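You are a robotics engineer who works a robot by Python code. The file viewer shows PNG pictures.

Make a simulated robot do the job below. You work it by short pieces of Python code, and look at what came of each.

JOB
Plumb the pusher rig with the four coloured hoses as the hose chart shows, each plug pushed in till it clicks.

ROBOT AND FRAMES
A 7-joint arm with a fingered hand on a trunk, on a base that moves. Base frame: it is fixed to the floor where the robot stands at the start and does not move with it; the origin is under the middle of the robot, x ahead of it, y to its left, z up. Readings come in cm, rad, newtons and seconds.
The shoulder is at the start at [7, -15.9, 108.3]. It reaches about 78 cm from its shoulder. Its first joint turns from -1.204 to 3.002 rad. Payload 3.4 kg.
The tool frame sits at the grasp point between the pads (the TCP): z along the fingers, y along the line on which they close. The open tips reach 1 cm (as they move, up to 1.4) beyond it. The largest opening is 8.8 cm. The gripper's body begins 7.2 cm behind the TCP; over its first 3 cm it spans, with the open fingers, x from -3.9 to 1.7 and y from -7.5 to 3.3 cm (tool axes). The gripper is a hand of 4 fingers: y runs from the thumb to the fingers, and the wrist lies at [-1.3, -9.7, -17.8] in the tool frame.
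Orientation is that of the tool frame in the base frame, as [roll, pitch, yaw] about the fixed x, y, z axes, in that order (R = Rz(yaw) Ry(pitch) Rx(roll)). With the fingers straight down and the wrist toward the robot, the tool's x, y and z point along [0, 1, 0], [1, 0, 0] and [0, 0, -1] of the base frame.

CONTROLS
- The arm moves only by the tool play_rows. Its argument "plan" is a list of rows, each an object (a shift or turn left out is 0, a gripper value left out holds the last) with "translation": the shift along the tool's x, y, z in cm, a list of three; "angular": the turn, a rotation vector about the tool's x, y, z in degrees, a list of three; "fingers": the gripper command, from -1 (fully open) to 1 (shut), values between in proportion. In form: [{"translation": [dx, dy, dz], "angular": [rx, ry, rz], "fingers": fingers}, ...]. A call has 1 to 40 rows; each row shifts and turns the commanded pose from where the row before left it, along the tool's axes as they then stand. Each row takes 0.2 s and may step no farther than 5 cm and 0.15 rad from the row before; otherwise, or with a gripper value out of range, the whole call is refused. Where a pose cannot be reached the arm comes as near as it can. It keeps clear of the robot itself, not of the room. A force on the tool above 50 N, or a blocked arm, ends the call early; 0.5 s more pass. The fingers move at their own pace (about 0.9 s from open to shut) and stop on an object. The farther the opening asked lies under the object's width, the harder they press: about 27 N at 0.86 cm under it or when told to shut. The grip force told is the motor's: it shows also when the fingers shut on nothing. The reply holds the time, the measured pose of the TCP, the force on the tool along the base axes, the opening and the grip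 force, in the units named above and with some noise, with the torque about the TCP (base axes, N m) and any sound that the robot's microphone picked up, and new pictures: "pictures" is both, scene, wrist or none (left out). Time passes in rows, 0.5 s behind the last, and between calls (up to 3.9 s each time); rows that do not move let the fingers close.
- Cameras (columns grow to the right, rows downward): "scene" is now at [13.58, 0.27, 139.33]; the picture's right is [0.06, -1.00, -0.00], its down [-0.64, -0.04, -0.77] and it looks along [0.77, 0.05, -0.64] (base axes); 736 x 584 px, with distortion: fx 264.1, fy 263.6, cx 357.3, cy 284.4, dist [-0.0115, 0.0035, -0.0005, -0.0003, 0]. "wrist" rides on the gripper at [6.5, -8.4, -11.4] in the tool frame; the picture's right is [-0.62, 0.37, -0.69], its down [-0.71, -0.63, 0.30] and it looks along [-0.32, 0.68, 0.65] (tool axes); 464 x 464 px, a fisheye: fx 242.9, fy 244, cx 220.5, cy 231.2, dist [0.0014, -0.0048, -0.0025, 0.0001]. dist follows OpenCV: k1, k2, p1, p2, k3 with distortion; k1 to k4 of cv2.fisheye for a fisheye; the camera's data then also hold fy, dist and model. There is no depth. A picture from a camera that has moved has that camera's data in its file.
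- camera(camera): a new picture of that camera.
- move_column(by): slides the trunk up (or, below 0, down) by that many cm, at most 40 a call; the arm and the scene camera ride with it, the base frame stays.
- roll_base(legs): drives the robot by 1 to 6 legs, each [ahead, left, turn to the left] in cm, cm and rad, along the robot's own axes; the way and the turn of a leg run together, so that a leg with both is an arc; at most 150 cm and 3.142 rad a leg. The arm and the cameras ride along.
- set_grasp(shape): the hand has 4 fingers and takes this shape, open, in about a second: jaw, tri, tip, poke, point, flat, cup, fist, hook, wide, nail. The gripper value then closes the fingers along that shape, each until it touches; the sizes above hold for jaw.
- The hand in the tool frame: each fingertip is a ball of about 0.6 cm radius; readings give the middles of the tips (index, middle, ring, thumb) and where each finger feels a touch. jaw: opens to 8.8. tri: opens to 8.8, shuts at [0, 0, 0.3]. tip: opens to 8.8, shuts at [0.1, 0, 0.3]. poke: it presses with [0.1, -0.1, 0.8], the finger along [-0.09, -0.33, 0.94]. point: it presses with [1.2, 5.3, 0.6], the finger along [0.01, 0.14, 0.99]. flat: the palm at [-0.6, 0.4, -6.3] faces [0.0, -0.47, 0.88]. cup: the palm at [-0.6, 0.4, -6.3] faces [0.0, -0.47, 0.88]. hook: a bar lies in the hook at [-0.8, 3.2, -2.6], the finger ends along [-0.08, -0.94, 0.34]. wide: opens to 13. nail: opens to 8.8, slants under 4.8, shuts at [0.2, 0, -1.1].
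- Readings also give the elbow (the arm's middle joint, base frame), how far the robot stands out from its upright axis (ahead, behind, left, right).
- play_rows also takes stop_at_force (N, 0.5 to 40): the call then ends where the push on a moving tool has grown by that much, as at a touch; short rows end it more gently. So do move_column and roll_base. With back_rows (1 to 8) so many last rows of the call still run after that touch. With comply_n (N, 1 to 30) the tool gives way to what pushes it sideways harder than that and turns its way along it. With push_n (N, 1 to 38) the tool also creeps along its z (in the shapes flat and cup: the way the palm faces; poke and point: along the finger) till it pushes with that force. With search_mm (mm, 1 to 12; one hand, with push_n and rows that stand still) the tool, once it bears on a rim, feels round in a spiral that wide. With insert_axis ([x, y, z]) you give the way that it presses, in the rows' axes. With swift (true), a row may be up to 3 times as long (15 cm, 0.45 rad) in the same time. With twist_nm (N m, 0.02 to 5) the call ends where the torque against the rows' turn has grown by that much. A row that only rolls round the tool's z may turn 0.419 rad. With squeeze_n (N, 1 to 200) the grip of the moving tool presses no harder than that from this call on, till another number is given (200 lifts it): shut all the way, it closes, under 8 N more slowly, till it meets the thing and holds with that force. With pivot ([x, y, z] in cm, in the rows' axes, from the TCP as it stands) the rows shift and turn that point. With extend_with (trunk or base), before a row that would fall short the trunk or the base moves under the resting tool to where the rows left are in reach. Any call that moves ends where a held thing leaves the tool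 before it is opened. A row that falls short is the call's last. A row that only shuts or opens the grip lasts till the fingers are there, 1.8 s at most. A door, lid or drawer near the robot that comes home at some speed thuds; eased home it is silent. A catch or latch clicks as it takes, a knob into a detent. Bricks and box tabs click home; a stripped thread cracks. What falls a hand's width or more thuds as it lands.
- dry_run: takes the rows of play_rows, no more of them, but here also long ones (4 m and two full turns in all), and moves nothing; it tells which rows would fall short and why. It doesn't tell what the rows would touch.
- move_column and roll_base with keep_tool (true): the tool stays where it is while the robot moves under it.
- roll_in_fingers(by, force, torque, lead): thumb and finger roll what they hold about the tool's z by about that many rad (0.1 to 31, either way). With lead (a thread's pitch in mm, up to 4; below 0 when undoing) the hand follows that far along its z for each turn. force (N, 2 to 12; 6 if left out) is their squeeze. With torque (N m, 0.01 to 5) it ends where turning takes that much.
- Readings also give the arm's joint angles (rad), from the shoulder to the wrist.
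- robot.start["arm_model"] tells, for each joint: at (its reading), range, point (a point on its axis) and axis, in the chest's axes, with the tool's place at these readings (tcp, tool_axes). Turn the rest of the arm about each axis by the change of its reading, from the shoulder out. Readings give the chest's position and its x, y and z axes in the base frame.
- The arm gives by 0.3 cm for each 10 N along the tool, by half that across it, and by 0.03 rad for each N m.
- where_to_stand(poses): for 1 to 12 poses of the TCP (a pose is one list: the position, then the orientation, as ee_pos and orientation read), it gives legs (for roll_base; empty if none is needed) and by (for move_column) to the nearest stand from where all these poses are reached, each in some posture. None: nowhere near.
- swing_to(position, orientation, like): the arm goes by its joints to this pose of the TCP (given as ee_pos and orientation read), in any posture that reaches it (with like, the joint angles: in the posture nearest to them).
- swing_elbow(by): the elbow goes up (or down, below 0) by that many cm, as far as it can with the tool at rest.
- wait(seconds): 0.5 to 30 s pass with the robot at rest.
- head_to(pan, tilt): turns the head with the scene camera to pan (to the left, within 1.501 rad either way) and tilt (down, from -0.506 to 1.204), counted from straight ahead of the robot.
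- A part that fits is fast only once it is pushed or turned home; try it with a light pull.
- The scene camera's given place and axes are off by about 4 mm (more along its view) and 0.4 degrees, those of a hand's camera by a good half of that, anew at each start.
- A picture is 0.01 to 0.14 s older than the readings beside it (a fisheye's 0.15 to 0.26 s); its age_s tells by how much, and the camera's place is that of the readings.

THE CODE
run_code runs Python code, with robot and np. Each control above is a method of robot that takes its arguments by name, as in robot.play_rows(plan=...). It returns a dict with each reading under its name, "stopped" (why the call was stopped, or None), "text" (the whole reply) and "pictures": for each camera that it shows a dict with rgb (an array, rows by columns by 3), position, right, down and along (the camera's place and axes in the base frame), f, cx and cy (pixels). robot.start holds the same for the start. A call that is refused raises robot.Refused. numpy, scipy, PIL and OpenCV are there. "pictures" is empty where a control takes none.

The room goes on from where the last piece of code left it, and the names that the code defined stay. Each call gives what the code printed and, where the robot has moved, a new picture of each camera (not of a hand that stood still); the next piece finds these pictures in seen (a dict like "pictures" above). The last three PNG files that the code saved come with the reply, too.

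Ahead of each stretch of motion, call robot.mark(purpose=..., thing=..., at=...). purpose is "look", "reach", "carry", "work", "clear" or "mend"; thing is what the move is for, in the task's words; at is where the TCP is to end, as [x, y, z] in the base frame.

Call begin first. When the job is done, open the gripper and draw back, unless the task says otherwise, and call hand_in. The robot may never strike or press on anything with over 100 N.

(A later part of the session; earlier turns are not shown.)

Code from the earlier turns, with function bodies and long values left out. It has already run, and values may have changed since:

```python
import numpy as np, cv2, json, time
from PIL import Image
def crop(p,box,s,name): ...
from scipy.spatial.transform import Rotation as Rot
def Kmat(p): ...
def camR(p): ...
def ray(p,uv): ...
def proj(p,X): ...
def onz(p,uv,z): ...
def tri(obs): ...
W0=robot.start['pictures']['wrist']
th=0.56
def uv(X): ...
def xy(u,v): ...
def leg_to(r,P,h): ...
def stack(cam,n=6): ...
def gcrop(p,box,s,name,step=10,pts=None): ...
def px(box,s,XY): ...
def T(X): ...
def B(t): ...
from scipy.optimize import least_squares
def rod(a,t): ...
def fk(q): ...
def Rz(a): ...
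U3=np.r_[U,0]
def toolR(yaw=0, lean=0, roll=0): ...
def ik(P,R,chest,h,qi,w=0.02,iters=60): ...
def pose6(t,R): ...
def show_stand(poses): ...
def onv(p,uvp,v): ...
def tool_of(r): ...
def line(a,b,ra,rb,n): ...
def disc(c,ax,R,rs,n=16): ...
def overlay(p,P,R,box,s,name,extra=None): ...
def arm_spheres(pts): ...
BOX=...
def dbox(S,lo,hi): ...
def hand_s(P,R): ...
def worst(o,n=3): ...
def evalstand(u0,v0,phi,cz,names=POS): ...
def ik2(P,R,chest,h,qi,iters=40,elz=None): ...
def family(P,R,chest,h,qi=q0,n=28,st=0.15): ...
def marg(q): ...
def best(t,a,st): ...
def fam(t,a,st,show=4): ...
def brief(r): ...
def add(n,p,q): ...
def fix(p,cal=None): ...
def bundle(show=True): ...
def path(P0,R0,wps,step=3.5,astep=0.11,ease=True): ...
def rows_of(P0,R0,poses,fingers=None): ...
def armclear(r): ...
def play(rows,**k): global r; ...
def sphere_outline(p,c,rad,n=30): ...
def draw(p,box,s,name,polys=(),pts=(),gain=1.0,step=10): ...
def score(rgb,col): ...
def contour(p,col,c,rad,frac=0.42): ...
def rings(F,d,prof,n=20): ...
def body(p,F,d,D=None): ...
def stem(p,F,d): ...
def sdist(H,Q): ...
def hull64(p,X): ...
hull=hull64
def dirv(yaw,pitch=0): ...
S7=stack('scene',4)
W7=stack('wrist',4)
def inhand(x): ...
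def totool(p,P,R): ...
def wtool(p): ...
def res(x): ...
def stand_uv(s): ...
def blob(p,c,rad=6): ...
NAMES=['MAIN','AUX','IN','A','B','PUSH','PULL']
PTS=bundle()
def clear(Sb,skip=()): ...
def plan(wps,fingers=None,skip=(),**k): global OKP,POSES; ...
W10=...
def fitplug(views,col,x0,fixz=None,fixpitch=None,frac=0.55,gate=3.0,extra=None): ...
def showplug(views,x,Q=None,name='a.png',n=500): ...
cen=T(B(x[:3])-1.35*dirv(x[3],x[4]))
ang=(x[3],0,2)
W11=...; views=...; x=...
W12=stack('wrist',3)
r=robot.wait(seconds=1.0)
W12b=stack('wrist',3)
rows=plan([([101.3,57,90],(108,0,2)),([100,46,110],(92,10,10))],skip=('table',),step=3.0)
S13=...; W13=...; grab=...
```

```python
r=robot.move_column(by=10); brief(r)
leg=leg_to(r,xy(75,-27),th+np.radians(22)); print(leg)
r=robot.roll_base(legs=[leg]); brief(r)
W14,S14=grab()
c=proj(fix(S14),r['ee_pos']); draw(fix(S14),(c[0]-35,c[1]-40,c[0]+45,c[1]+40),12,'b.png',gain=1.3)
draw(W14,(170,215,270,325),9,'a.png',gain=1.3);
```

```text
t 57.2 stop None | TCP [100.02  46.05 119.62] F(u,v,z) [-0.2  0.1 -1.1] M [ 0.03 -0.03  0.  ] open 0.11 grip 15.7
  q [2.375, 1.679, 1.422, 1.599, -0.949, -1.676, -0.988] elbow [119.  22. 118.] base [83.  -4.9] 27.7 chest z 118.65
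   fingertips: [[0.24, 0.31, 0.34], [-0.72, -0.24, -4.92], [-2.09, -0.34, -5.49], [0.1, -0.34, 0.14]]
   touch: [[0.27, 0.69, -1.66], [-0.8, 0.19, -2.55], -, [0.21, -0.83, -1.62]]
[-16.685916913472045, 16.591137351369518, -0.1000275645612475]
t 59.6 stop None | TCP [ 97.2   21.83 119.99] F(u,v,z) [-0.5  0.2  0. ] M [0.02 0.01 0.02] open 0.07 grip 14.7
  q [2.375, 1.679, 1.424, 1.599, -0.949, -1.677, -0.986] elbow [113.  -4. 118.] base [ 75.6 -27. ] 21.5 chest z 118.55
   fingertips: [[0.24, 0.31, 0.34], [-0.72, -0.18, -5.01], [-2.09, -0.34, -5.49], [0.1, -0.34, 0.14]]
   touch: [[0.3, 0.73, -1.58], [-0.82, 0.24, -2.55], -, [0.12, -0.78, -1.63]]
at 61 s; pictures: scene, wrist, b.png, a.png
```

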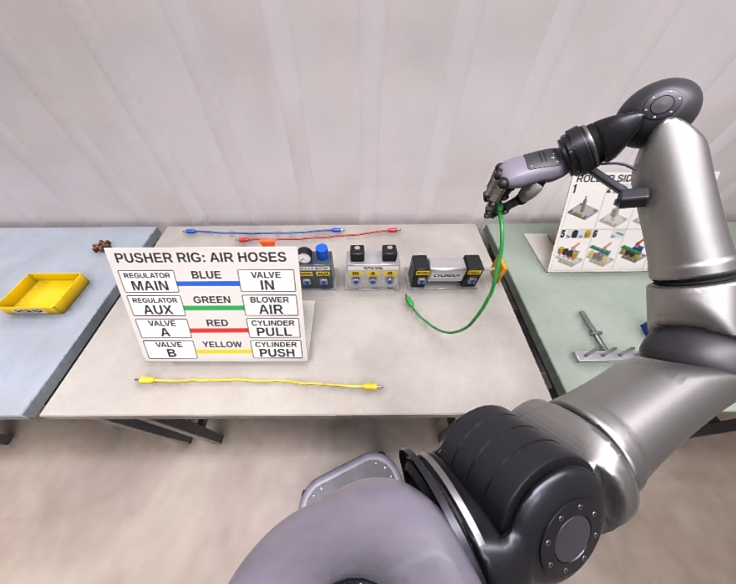

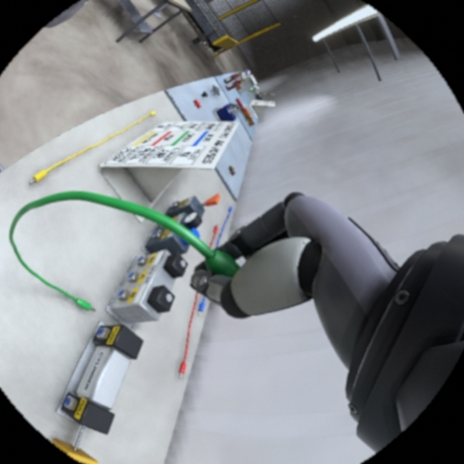

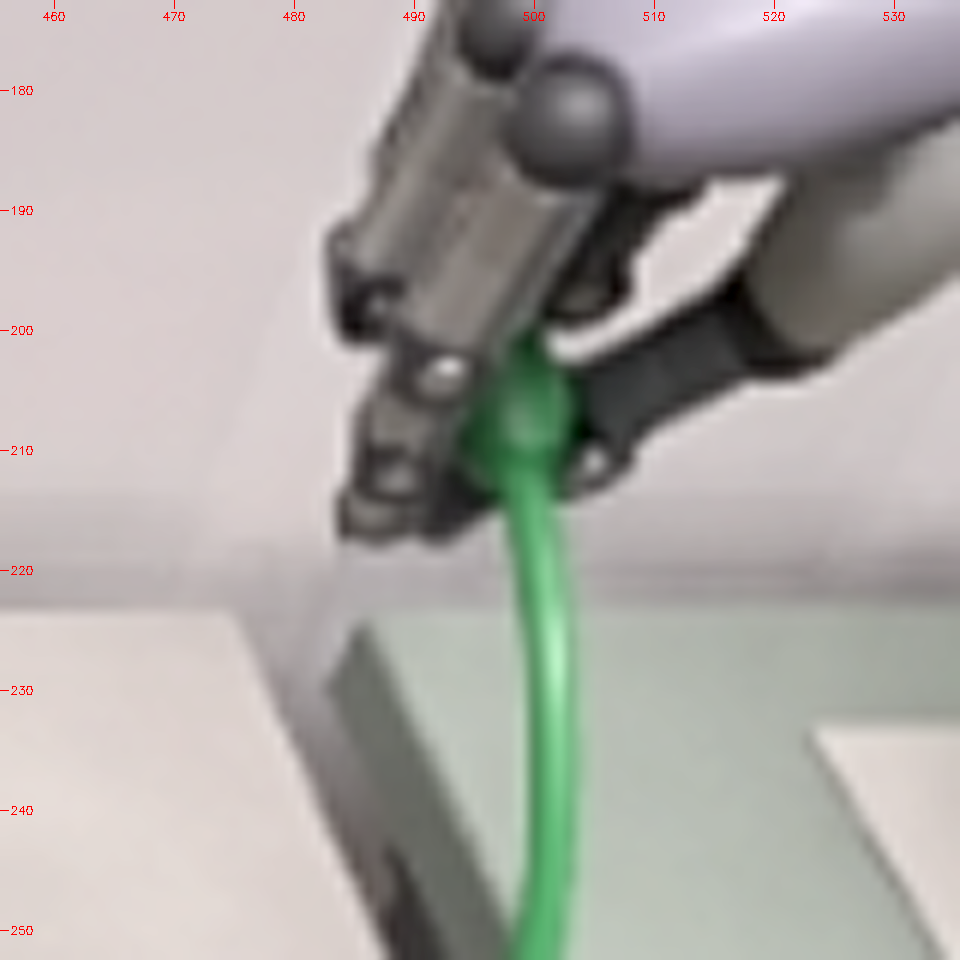

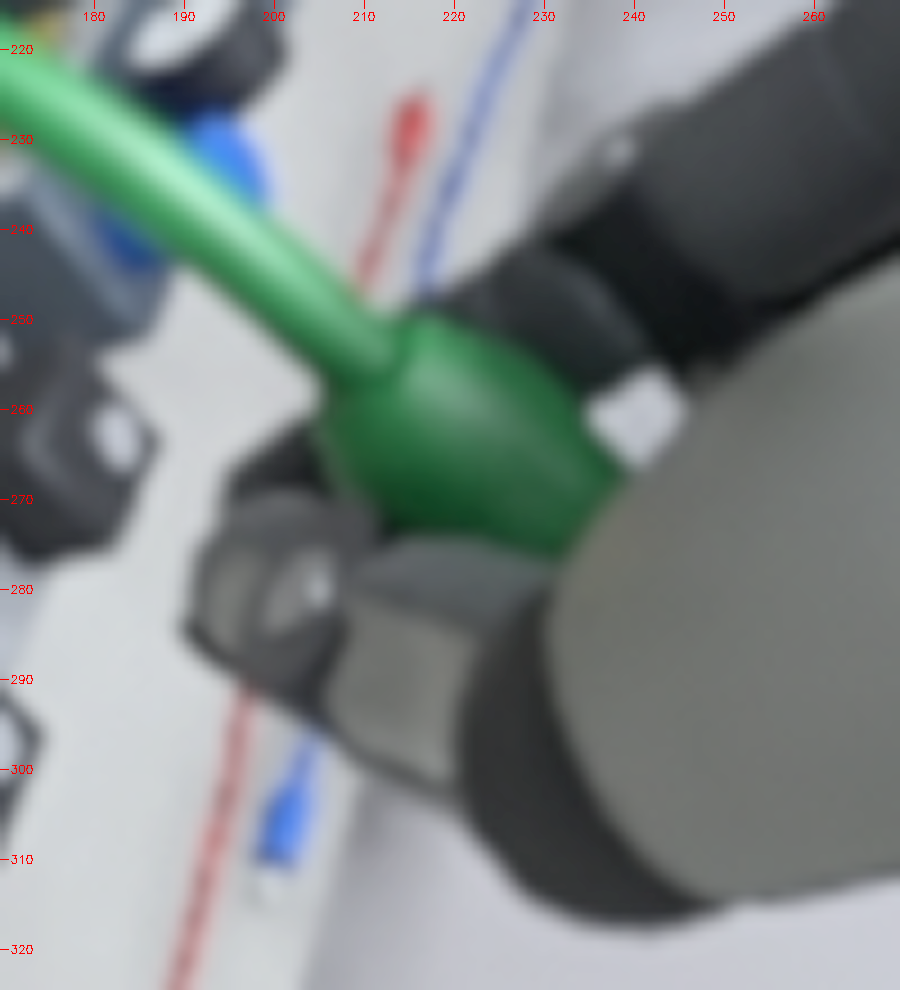

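```python
def fit_inhand(w,s,col,x0,touch=(),frac=0.55,manual_w=None,manual_s=None):
    x=np.array(x0,float)
    wq=manual_w; sq=manual_s
    def res(x):
        F,d=inhand(x); o=[]
        if wq is not None: o.append(sdist(body(w,F,d),wq)*0.7)
        if sq is not None: o.append(sdist(body(s,F,d),sq))
        for t in touch:
            v=np.array(t)-F; o.append([(np.linalg.norm(v-(v@d)*d)-0.72)/0.08])
        return np.concatenate(o)
    f=least_squares(res,x,loss='soft_l1'); return f.x,res(f.x)
def show_inhand(w,s,x,tips=(),name='a.png'):
    F,d=inhand(x); c=proj(s,F-d*1.0); h=22
    a=draw(w,(180,225,270,315),8,None,[body(w,F,d),stem(w,F,d)],gain=1.3)
    b=draw(s,(int(c[0])-h,int(c[1])-h,int(c[0])+h,int(c[1])+h),720/(2*h),None,[body(s,F,d),stem(s,F,d)]+[sphere_outline(s,np.array(t,float),0.5) for t in tips],gain=1.3)
    Image.fromarray(np.hstack([a,cv2.resize(b,(720,720))])).save(name)
w,s=wtool(W14),wtool(S14); c=proj(fix(S14),r['ee_pos']); bS=(int(c[0]-35),int(c[1]-40))
wq=px((170,215),9,[(420,316),(460,327),(500,345),(535,368),(565,398),(590,432),(608,462),(322,400),(322,435),(340,470),(365,498),(395,528)])
sq=px(bS,12,[(545,360),(566,390),(573,420),(564,455),(470,465),(490,482)])
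xh,e=fit_inhand(w,s,'green',[-1.2,0,-1.9,0,-10],touch=[[0.27,0.69,-1.62],[-0.8,0.25,-2.56],[0.17,-0.81,-1.62]],manual_w=wq,manual_s=sq); print(xh,e.round(1))
show_inhand(w,s,xh,r['fingertips'])
pp=proj(fix(W14),np.array([PTS[n] for n in NAMES]+[B([50.3,34.4,86.7])]))
draw(fix(W14),(50,180,230,440),4.5,'b.png',pts=pp,gain=1.1)
pp=proj(fix(W13),np.array([PTS[n] for n in NAMES]+[B([50.3,34.4,86.7])]))
draw(fix(W13),(80,50,240,210),7,'c.png',pts=pp,gain=1.1);
```

```text
[-0.383 -0.077 -1.837 -4.174 -4.319] [-4.6 -2.8 -1.4 -0.6 -0.4 -0.7  0.4 -3.8 -2.  -1.1 -1.  -1.1 -0.8 -0.5 -0.1 -1.2 -1.5 -3.1  0.2  0.7  0.9]
at 61 s; pictures: a.png, b.png, c.png
```

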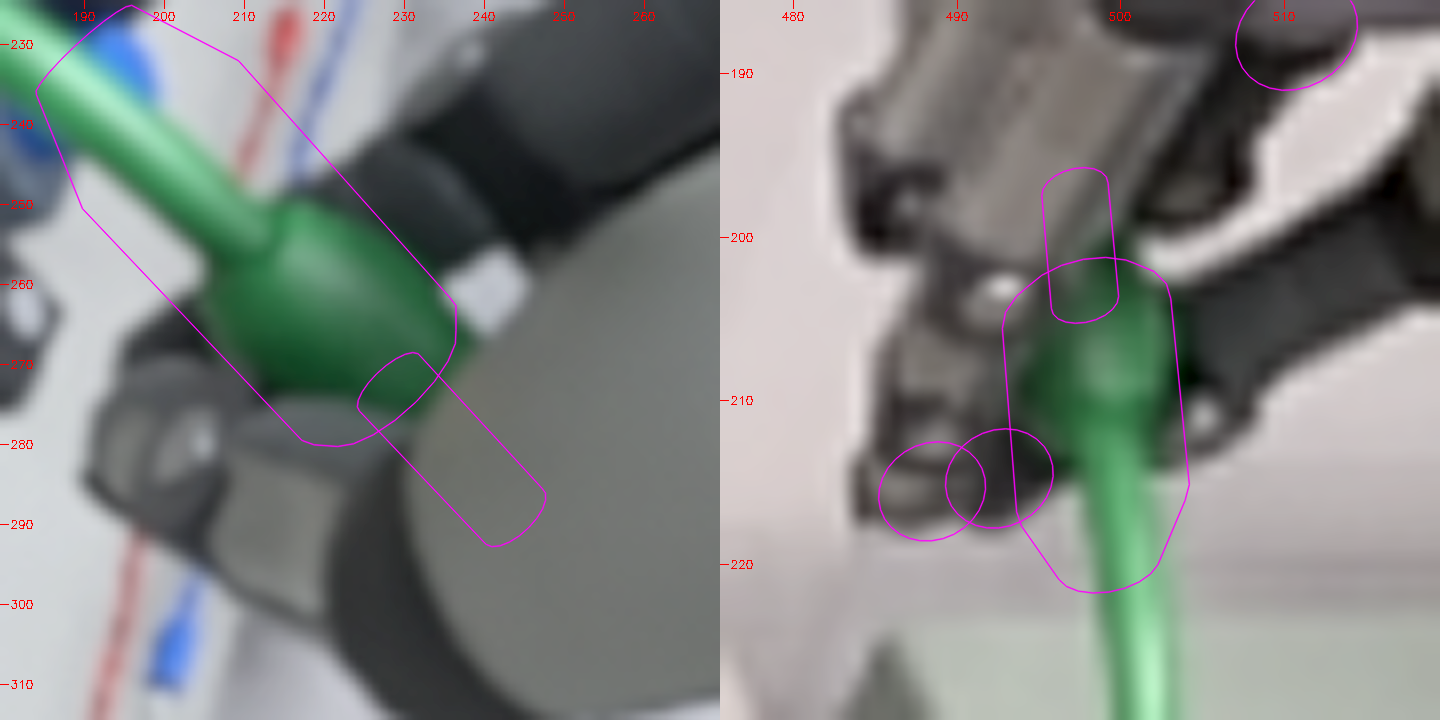

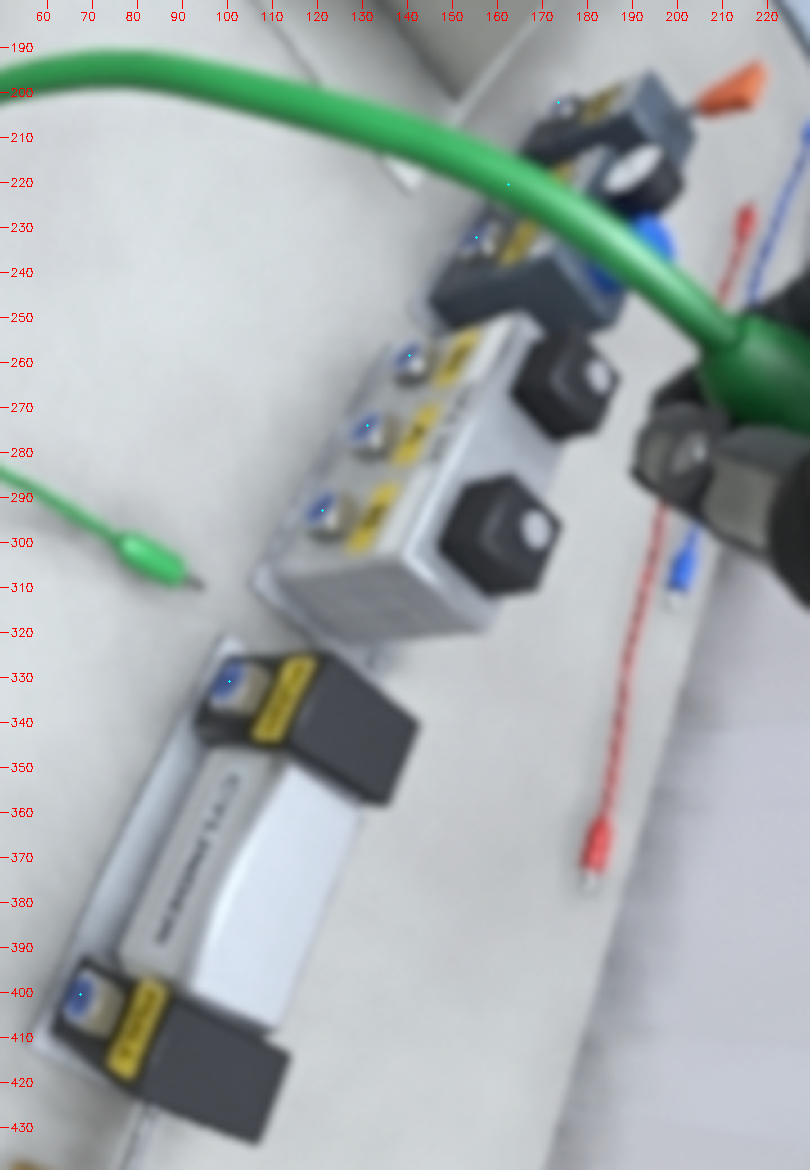

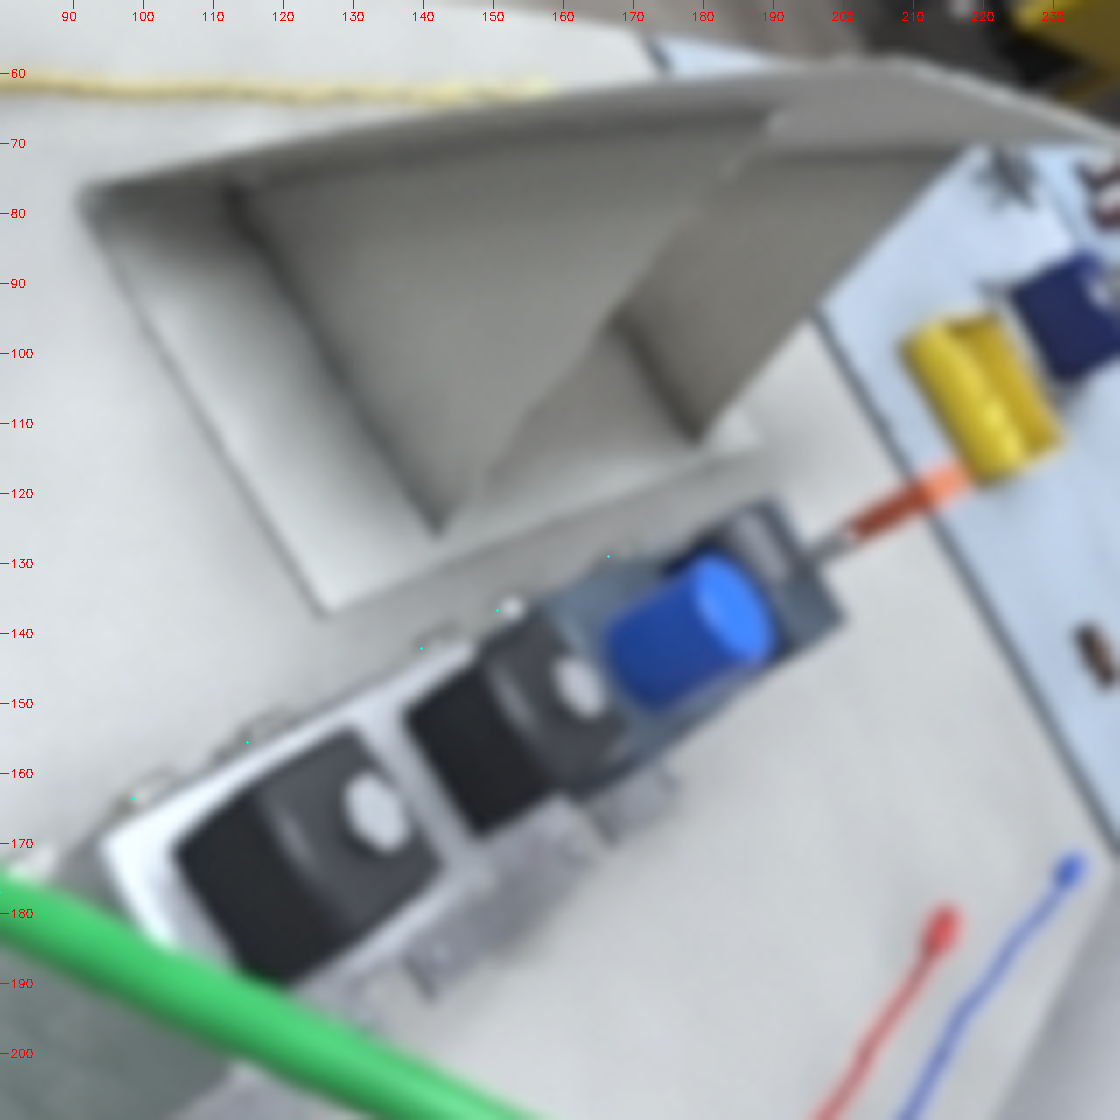

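```python
def fit_inhand(w,s,x0,touch=(),wq=None,sq=None,wj=None,sj=None,tipS=None,wh=None,sh=None):
    def ldist(p,F,d,q):
        a,b=proj(p,F-d*3.3),proj(p,F-d*4.3); n=np.array([a[1]-b[1],b[0]-a[0]]); return [(np.array(q)-a)@n/np.linalg.norm(n)]
    def res(x):
        F,d=inhand(x); o=[]
        if wq is not None: o.append(sdist(body(w,F,d),wq)*0.7)
        if sq is not None: o.append(sdist(body(s,F,d),sq))
        if wj is not None: o.append((proj(w,F-d*3.3)-wj)*0.7)
        if sj is not None: o.append((proj(s,F-d*3.3)-sj))
        if tipS is not None: o.append((proj(s,F+d*1.5)-tipS)*1.5)
        if wh is not None: o.append(np.array(ldist(w,F,d,wh))*0.5)
        if sh is not None: o.append(ldist(s,F,d,sh))
        for t in touch:
            v=np.array(t)-F; o.append([(np.linalg.norm(v-(v@d)*d)-0.72)/0.08])
        return np.concatenate(o)
    f=least_squares(res,np.array(x0,float),loss='soft_l1'); return f.x,res(f.x)
xh,e=fit_inhand(w,s,[-2.3,0,-1.9,0,-6],touch=[[0.27,0.69,-1.62],[-0.8,0.25,-2.56],[0.17,-0.81,-1.62]],wq=wq,sq=sq,wj=px((170,215),9,(366,362)),sj=px(bS,12,(525,460)),wh=px((170,215),9,(280,283)),sh=px(bS,12,(533,520))); print(xh,e.round(1))
show_inhand(w,s,xh,r['fingertips'])
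for n in NAMES:
    add(n,S14,blob(S14,proj(fix(S14),PTS[n]),4))
for n in ['IN','A','B','PUSH','PULL']: add(n,W14,blob(W14,proj(fix(W14),PTS[n])+[-0.5,0.5],6))
PTS=bundle()
print('rib',onz(fix(W13),px((80,50),7,(438,540)),82.3)); 
def onu(p,q,u):
    d=ray(p,q); c=p['position']; t=(u-T(c)[0])/(d@U3); return T(c+d*np.asarray(t)[...,None])
print(onu(fix(W13),px((80,50),7,[(438,540),(775,115),(600,330)]),53.2))
```

```text
[-2.165  0.02  -1.843  1.558 -1.998] [-0.2  0.3  0.2 -0.2 -0.2 -0.7 -1.3 -0.5  0.3  0.2 -0.7 -1.5 -1.3 -0.2  0.3  0.3  0.2 -0.   0.1  0.2 -0.2  0.4 -0.2  0.2  0.4  1.1  0.7]
{'radial': array([ 0.212,  0.107,  0.028, -0.177, -0.062,  0.499]), 'fisheye': array([ 0.069,  0.014, -0.024,  0.024,  0.285,  0.159])} rms 0.18503479054581023
MAIN [59.44 34.26 86.82] [[-0.1, 0.1], [0.1, -0.1], [0.0, 0.1], [-0.0, 0.0]]
AUX [64.45 34.19 86.81] [[-0.1, 0.0], [-0.0, -0.2], [0.2, 0.1], [-0.1, 0.0]]
IN [73.96 34.25 86.71] [[-0.0, 0.1], [0.2, 0.1], [0.0, -0.1], [-0.1, 0.2], [0.2, -0.1]]
A [79.   34.06 86.85] [[0.1, 0.2], [0.1, -0.0], [-0.0, -0.1], [-0.1, 0.1], [0.1, -0.1]]
B [84.03 34.09 86.65] [[0.2, 0.4], [-0.2, -0.3], [0.1, -0.1], [-0.1, -0.1], [-0.1, 0.1], [-0.0, 0.3]]
PUSH [93.55 33.84 86.59] [[-0.1, 0.1], [0.1, -0.1], [0.1, 0.1], [-0.3, 0.0], [-0.1, -0.2], [-0.1, -0.3], [-0.2, 0.2]]
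PULL [108.67  33.56  86.58] [[0.1, 0.1], [0.2, 0.2], [0.1, 0.3], [0.1, -0.2], [-0.0, -0.0], [-0.0, -0.1], [0.1, -0.4]]
corner [121.03  66.53  81.58] [[-0.0, -0.3], [0.3, -0.0], [-0.2, 0.4]]
red [88.41 62.87 82.31] [[0.2, -0.0], [-0.1, -0.3], [0.0, 0.3], [0.0, 0.2], [-0.2, -0.2]]
blue [67.17 62.54 83.04] [[0.1, 0.0], [-0.1, -0.0]]
green [111.58  48.96  82.97] [[0.6, 0.4], [-0.3, -0.3]]
yl [22.26  7.78 82.81] [[0.1, -0.7], [-0.3, 0.3], [-0.1, -0.2]]
rib [ 99.63  -28.435  82.3  ]
[[ 53.2    30.315  82.411]
 [ 53.2    24.409 102.339]
 [ 53.2    27.4    92.757]]
at 61 s; pictures: a.png
```

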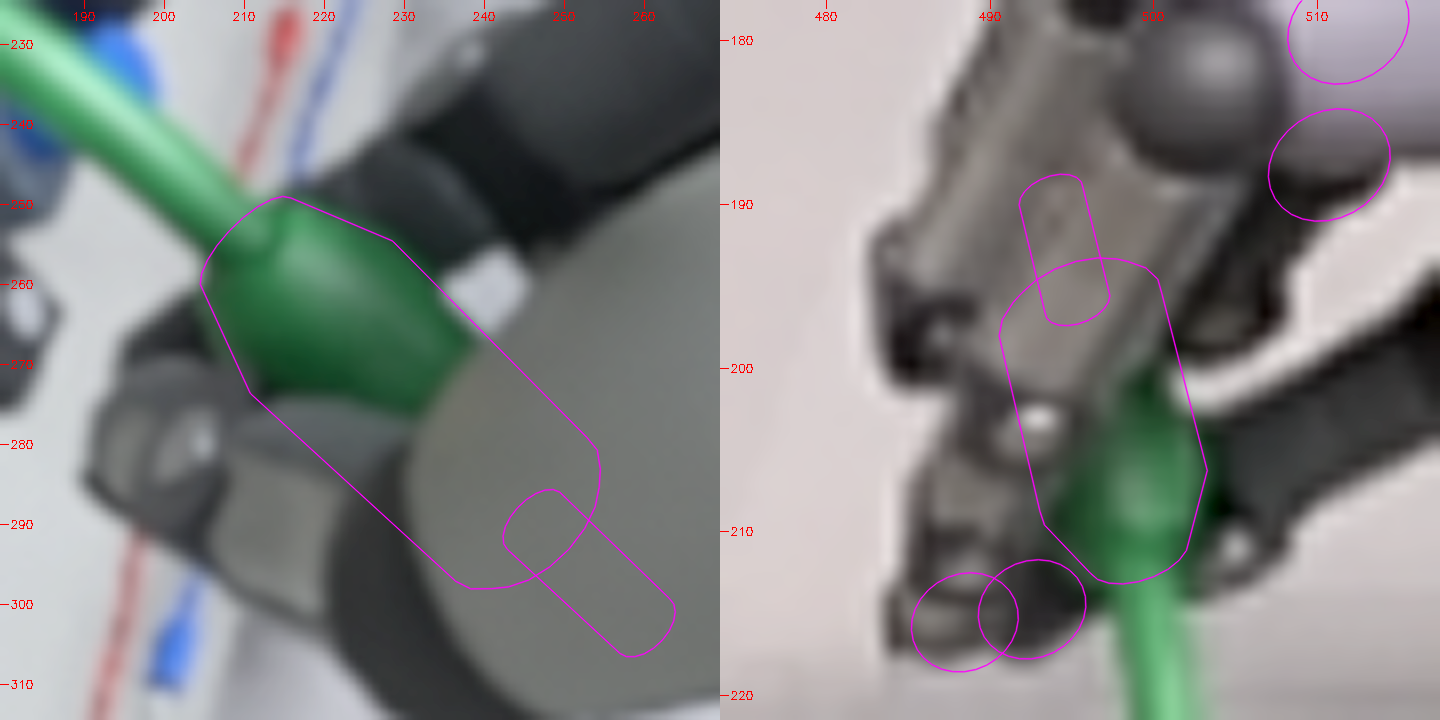

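```python
RIB=np.array([[12.5,82.2],[30.4,82.2],[24.4,102.4]])
ub={'MAIN':59.44,'AUX':64.44,'IN':73.99,'A':79.0,'B':84.01,'PUSH':93.57,'PULL':108.65,'AIR':50.35}
def port(n): u=ub[n]; return np.array([u,34.28-0.0145*(u-59.4),86.66])
YAW=89.2; DP=dirv(YAW)
for n in ub: q=port(n); BOX['f'+n]=((q[0]-1,q[1]+0.2,q[2]-1),(q[0]+1,q[1]+1.6,q[2]+1))
def tcp_for(tip_t,R,xh):
    F,d=inhand(xh); return T(B(tip_t)-R@(F+1.5*d))
Rg=toolR(YAW,1,0); tgt=tcp_for(port('AUX')-[0,1.0,0],Rg,xh); print(tgt)
robot.mark(purpose="carry",thing="green hose's plug to regulator AUX",at=B(tgt).round(1).tolist())
rows=plan([([84,22,103],(88,5,5)),([68,27,90],(YAW,2,0)),(tgt,Rg)],step=3.0,skip=('table',))
if OKP:
    play(rows); print(armclear(r))
    W15,S15=grab(6)
    w,s=wtool(W15),wtool(S15); show_inhand(w,s,xh,r['fingertips'])
    c=proj(fix(S15),r['ee_pos']); draw(fix(S15),(c[0]-40,c[1]-50,c[0]+70,c[1]+60),9,'b.png',gain=1.2)
```

```text
[64.45  29.577 84.701]
18 rows; min hand clearance (('fAUX', 1.6, 60), 17) every row is in reach
t 64.7 stop None | TCP [64.41 29.63 84.68] F(u,v,z) [ 0.  -0.4 -1.1] M [ 0.03  0.01 -0.01] open 0.07 grip 14.8
  q [1.532, 0.686, 1.086, 1.269, -0.812, -0.611, -1.058] elbow [ 93.  13. 116.] base [ 75.6 -27. ] 21.5 chest z 118.46
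   fingertips: [[0.24, 0.31, 0.34], [-0.76, -0.23, -4.93], [-2.09, -0.34, -5.49], [-0.01, -0.35, 0.02]]
   touch: [[0.43, 0.69, -1.71], [-0.82, 0.43, -2.63], -, [0.19, -0.77, -1.61]]
   joints allow a turn about the tool's z of: [1.222, -0.873]
[('coils', 5.7, 15), ('valve', 7.2, 15)]
at 65 s; pictures: scene, wrist, a.png, b.png
```

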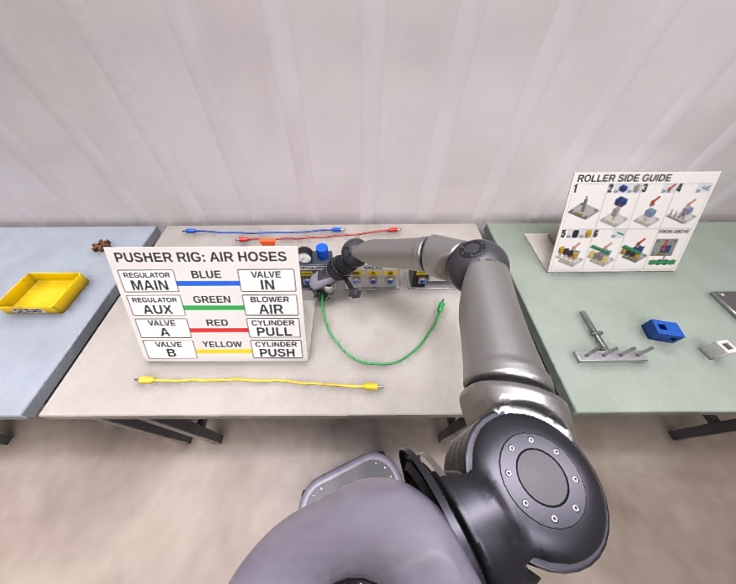

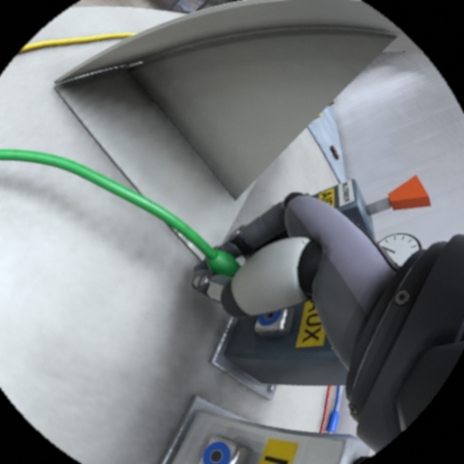

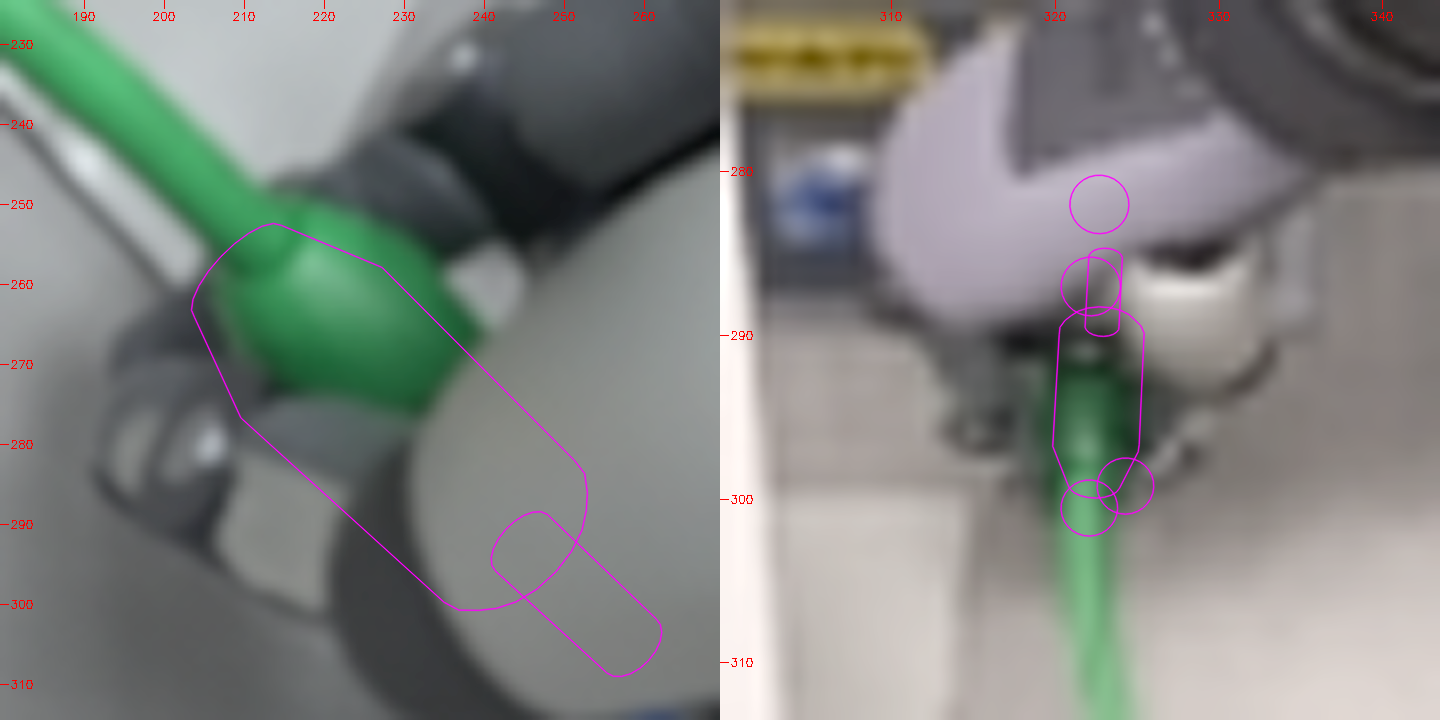

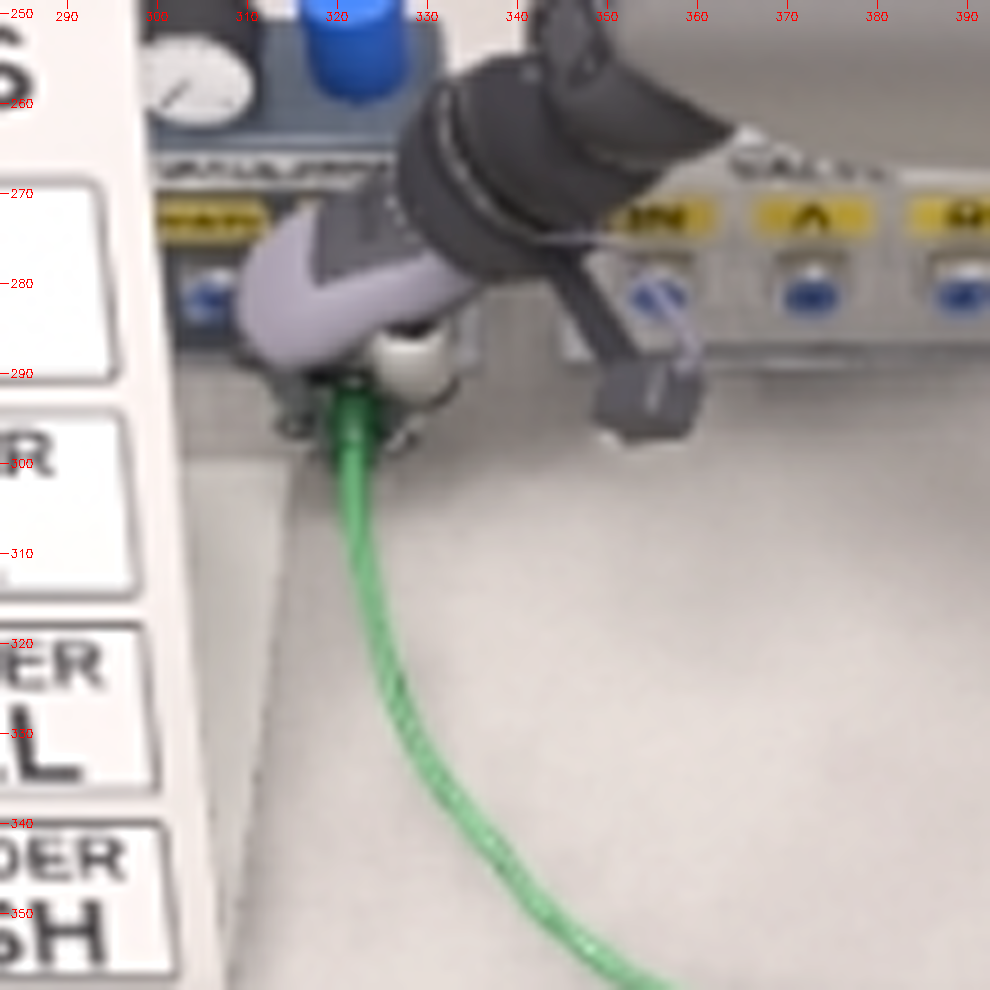

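```python
q=robot.camera(camera='wrist'); print([k for k in q if k!='pictures'])
def stack(cam,n=6):
    rs=[robot.camera(camera=cam) for _ in range(n)]; ps=[x['pictures'][cam] for x in rs]
    p=dict(ps[-1]); p['rgb']=np.mean([np.asarray(q['rgb'],float) for q in ps],0).round().astype(np.uint8)
    for k in ('position','right','down','along'): p[k]=np.mean([q[k] for q in ps],0)
    p['spread']=np.std([q['position'] for q in ps],0)
    return p
for nm,p in [('W7',W7),('W10',W10),('W11',W11),('W12',W12),('W13',W13),('W14',W14),('W15',W15)]:
    P,R=p['tool']; print(nm,R.T@(p['position']-P),np.degrees(Rot.from_matrix(R.T@camR(p)).as_rotvec()))
P,R=tool_of(robot.start); print(R.T@(W0['position']-P),np.degrees(Rot.from_matrix(R.T@camR(W0)).as_rotvec()))
p=stack('wrist',6); print(p['spread'],p['position'],W15['position'])
def circ(p,c,ax,rad): return proj(p,rings(c,ax,[(0,rad)],30))
pl=[circ(fix(W15),B(port(n)),DP,rr) for n in ('AUX','IN') for rr in (0.33,0.75)]
draw(fix(W15),(240,290,320,360),12,'a.png',pl)
draw(fix(W15),(190,420,260,464),12,'b.png',pl);
```

```text
['stopped', 'text', 'taken']
W7 [  6.551  -8.237 -11.287] [-45.079  43.821 128.555]
W10 [  6.52   -8.323 -11.175] [-44.91   43.754 128.478]
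W11 [  6.216  -8.372 -11.349] [-44.876  43.714 128.524]
W12 [  6.519  -8.364 -11.443] [-45.153  43.847 128.551]
W13 [  6.432  -8.351 -11.447] [-44.956  43.678 128.535]
W14 [  6.172  -8.445 -11.329] [-45.073  43.936 128.378]
W15 [  6.39   -8.305 -11.514] [-45.101  43.684 128.314]
[  6.734  -8.385 -11.382] [-45.06   43.904 128.271]
[0. 0. 0.] [103.8  -48.96  96.07] [103.8  -48.96  96.07]
at 65 s; pictures: a.png, b.png
```

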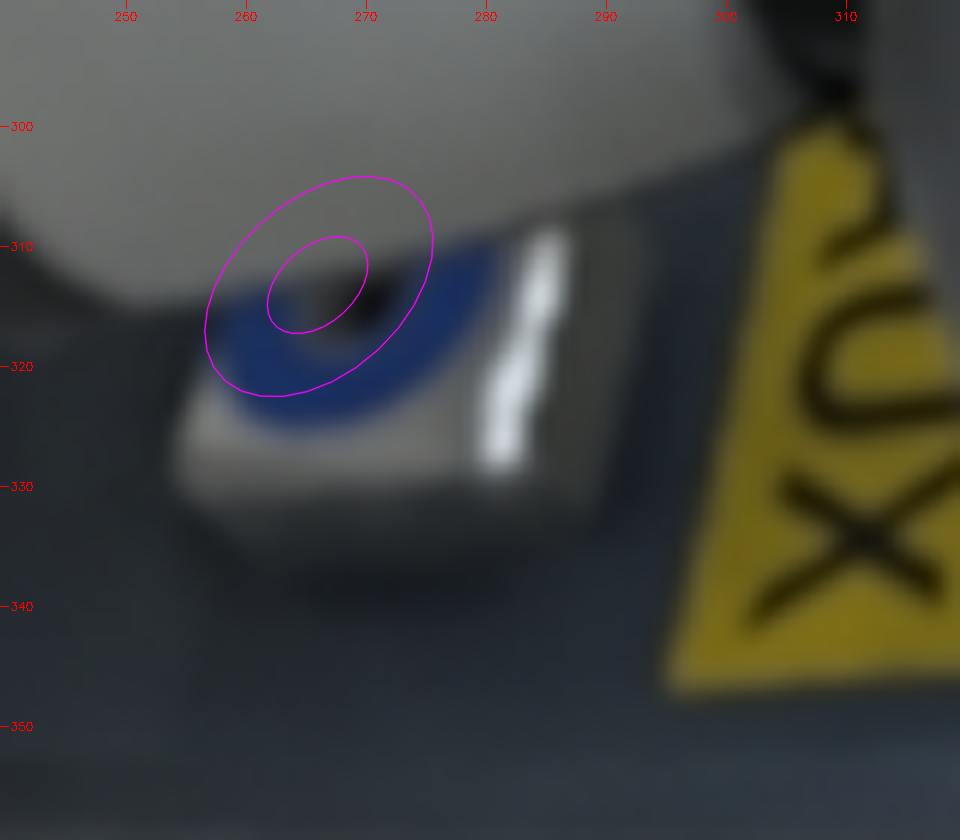

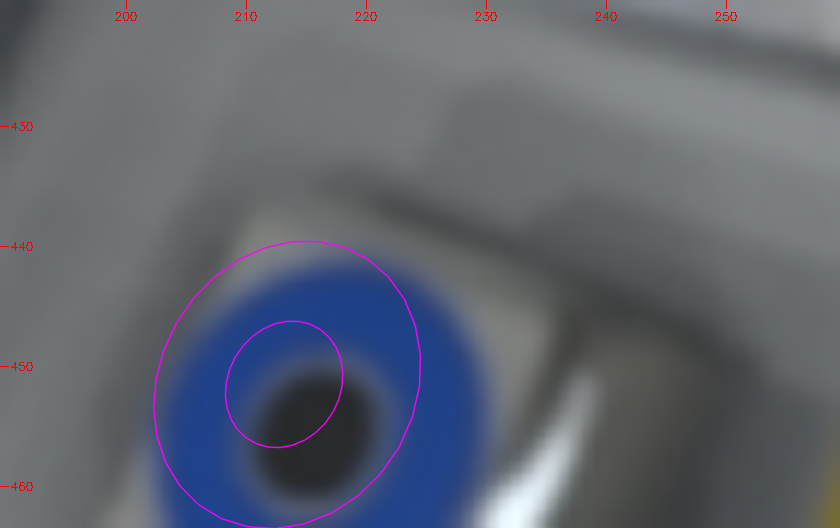

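```python
CT=np.array([6.48,-8.38,-11.39]); CR=Rot.from_rotvec(np.radians([-45.03,43.79,128.45])).as_matrix()
def truetool(w):
    R=camR(w)@CR.T; return w['position']-R@CT,R
def grab(n=4):
    w=stack('wrist',n); s=stack('scene',n); w['tool']=s['tool']=truetool(w); return w,s
for a,b_ in [(W13,S13),(W14,S14),(W15,S15),(W7,S7)]: a['tool']=b_['tool']=truetool(a)
def ringfit(p,c0,ax,rad=0.85,sub=None):
    # blue collar's outer edge -> centre pixel
    p=fix(p); H=hull(p,rings(c0,ax,[(0,rad)],30)); q=contour(p,'blue',H.mean(0),np.ptp(H,axis=0).max()*0.5+8,0.5)
    if sub is not None: q=q[sub(q)]
    q=q[np.abs(sdist(H,q))<5]
    f=least_squares(lambda x:np.r_[sdist(hull(p,rings(c0,ax,[(0,x[2])],30))+x[:2],q),(x[2]-rad)*20],[0,0,rad],loss='cauchy',f_scale=0.5)
    return proj(p,c0)+f.x[:2],f.x[2],q
qa,ra,Qa=ringfit(W15,B(port('AUX')+[0,0.25,0]),DP,sub=lambda q:q[:,1]>315.5-(q[:,0]-255)*0.2); qi,ri,Qi=ringfit(W15,B(port('IN')+[0,0.25,0]),DP,sub=lambda q:q[:,1]<462)
print(qa,ra,qi,ri)
add('AUX',W15,qa); add('IN',W15,qi)
# fingertips as seen in the open-finger picture
PTS=bundle()
def centreline(p,col,start,dirn,n,step,half):
    sc=cv2.GaussianBlur(score(p['rgb'],col).astype(np.float32),(0,0),0.5); q=np.array(start,float); d=np.array(dirn,float); d/=np.linalg.norm(d); out=[]
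    for i in range(n):
        nn=np.array([-d[1],d[0]]); t=np.linspace(-half,half,61); pts=(q+t[:,None]*nn).astype(np.float32)
        v=cv2.remap(sc,pts[None,:,0],pts[None,:,1],cv2.INTER_LINEAR)[0]; m=np.clip((v-0.35*v.max())/(0.3*v.max()),0,1)
        q=q+nn*(t@m)/m.sum(); out.append(q)
        if i>2: d=out[-1]-out[-4]; d/=np.linalg.norm(d)
        q=q+d*step
    return np.array(out)
cw=centreline(W15,'green',(205,247),(-1,-1),30,4,10); cs=centreline(S15,'green',(321.8,302.5),(0,1),18,1.5,3.5)
w,s=wtool(W15),wtool(S15)
# 3-D points of the hose: scene rays against the wrist curve
out=[]
for q in cs:
    d=ray(s,q); ts=np.linspace(60,85,1000); X=s['position']+ts[:,None]*d; pq=proj(w,X); dd=np.linalg.norm(pq[:,None]-np.c_[np.interp(np.linspace(0,29,300),np.arange(30),cw[:,0]),np.interp(np.linspace(0,29,300),np.arange(30),cw[:,1])][None],axis=2).min(1); k=dd.argmin(); out.append([*X[k],dd[k]])
print(np.array(out).round(2))
P,R=W15['tool']; print('port in tool',R.T@(PTS['AUX']-P),R.T@DP,'TCP',T(P))
draw(w,(100,160,260,300),7,'a.png',pts=cw,gain=1.2);
```

```text
[269.248 313.541] 0.9561521779435457 [215.645 456.071] 0.9424993927918132
{'radial': array([ 0.356,  0.144,  0.012, -0.117, -0.106,  0.527]), 'fisheye': array([ 0.148,  0.004, -0.001,  0.016,  0.209,  0.176])} rms 0.20070922500513474
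MAIN [59.54 34.26 86.9 ] [[-0.0, 0.1], [0.1, -0.1], [-0.0, 0.0], [-0.0, 0.0]]
AUX [64.62 34.02 87.15] [[-0.1, -0.2], [-0.0, -0.2], [0.1, 0.2], [0.1, -0.1], [-0.1, 0.0]]
IN [74.13 34.11 86.99] [[0.2, -0.0], [0.4, 0.1], [0.2, 0.1], [0.2, 0.1], [0.2, -0.2], [0.1, -0.2]]
A [79.09 34.   87.  ] [[0.1, 0.2], [0.2, 0.0], [-0.1, -0.1], [-0.1, 0.1], [0.1, -0.0]]
B [84.11 34.07 86.74] [[0.2, 0.3], [-0.2, -0.3], [-0.0, -0.1], [-0.1, -0.1], [-0.1, 0.1], [-0.0, 0.5]]
PUSH [93.61 33.82 86.68] [[-0.1, 0.1], [0.1, -0.2], [0.1, 0.1], [-0.4, 0.0], [-0.2, -0.2], [-0.2, -0.3], [-0.2, 0.4]]
PULL [108.7   33.56  86.65] [[0.0, 0.0], [0.2, 0.1], [0.1, 0.3], [-0.0, -0.1], [-0.1, -0.1], [-0.1, -0.1], [0.0, -0.2]]
corner [121.06  66.53  81.6 ] [[-0.1, -0.2], [0.4, -0.0], [-0.2, 0.4]]
red [88.47 62.83 82.38] [[0.2, 0.1], [0.0, -0.4], [0.1, 0.3], [-0.0, 0.2], [-0.1, -0.2]]
blue [67.26 62.46 83.18] [[0.1, 0.0], [-0.1, -0.0]]
green [111.59  49.01  82.96] [[0.5, 0.4], [-0.3, -0.3]]
yl [22.32  7.79 82.84] [[-0.0, -0.7], [-0.2, 0.3], [-0.1, -0.1]]
[[ 2.63 -0.21 -2.06  0.16]
 [ 3.11 -0.26 -2.04  0.06]
 [ 3.61 -0.34 -2.04  0.08]
 [ 4.07 -0.42 -2.    0.06]
 [ 4.53 -0.52 -1.96  0.06]
 [ 4.99 -0.63 -1.93  0.06]
 [ 5.41 -0.72 -1.84  0.08]
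 [ 5.81 -0.82 -1.73  0.16]
 [ 6.24 -0.94 -1.68  0.1 ]
 [ 6.65 -1.05 -1.6   0.14]
 [ 7.04 -1.15 -1.48  0.09]
 [ 7.45 -1.28 -1.4   0.14]
 [ 7.84 -1.39 -1.3   0.11]
 [ 8.09 -1.46 -0.95  5.64]
 [ 8.32 -1.54 -0.55 12.07]
 [ 8.53 -1.63 -0.14 18.24]
 [ 8.74 -1.73  0.28 24.35]
 [ 8.95 -1.83  0.71 30.16]]
port in tool [-4.332 -0.221 -2.257] [-1.    -0.     0.019] TCP [64.336 29.737 84.813]
at 65 s; pictures: a.png
```

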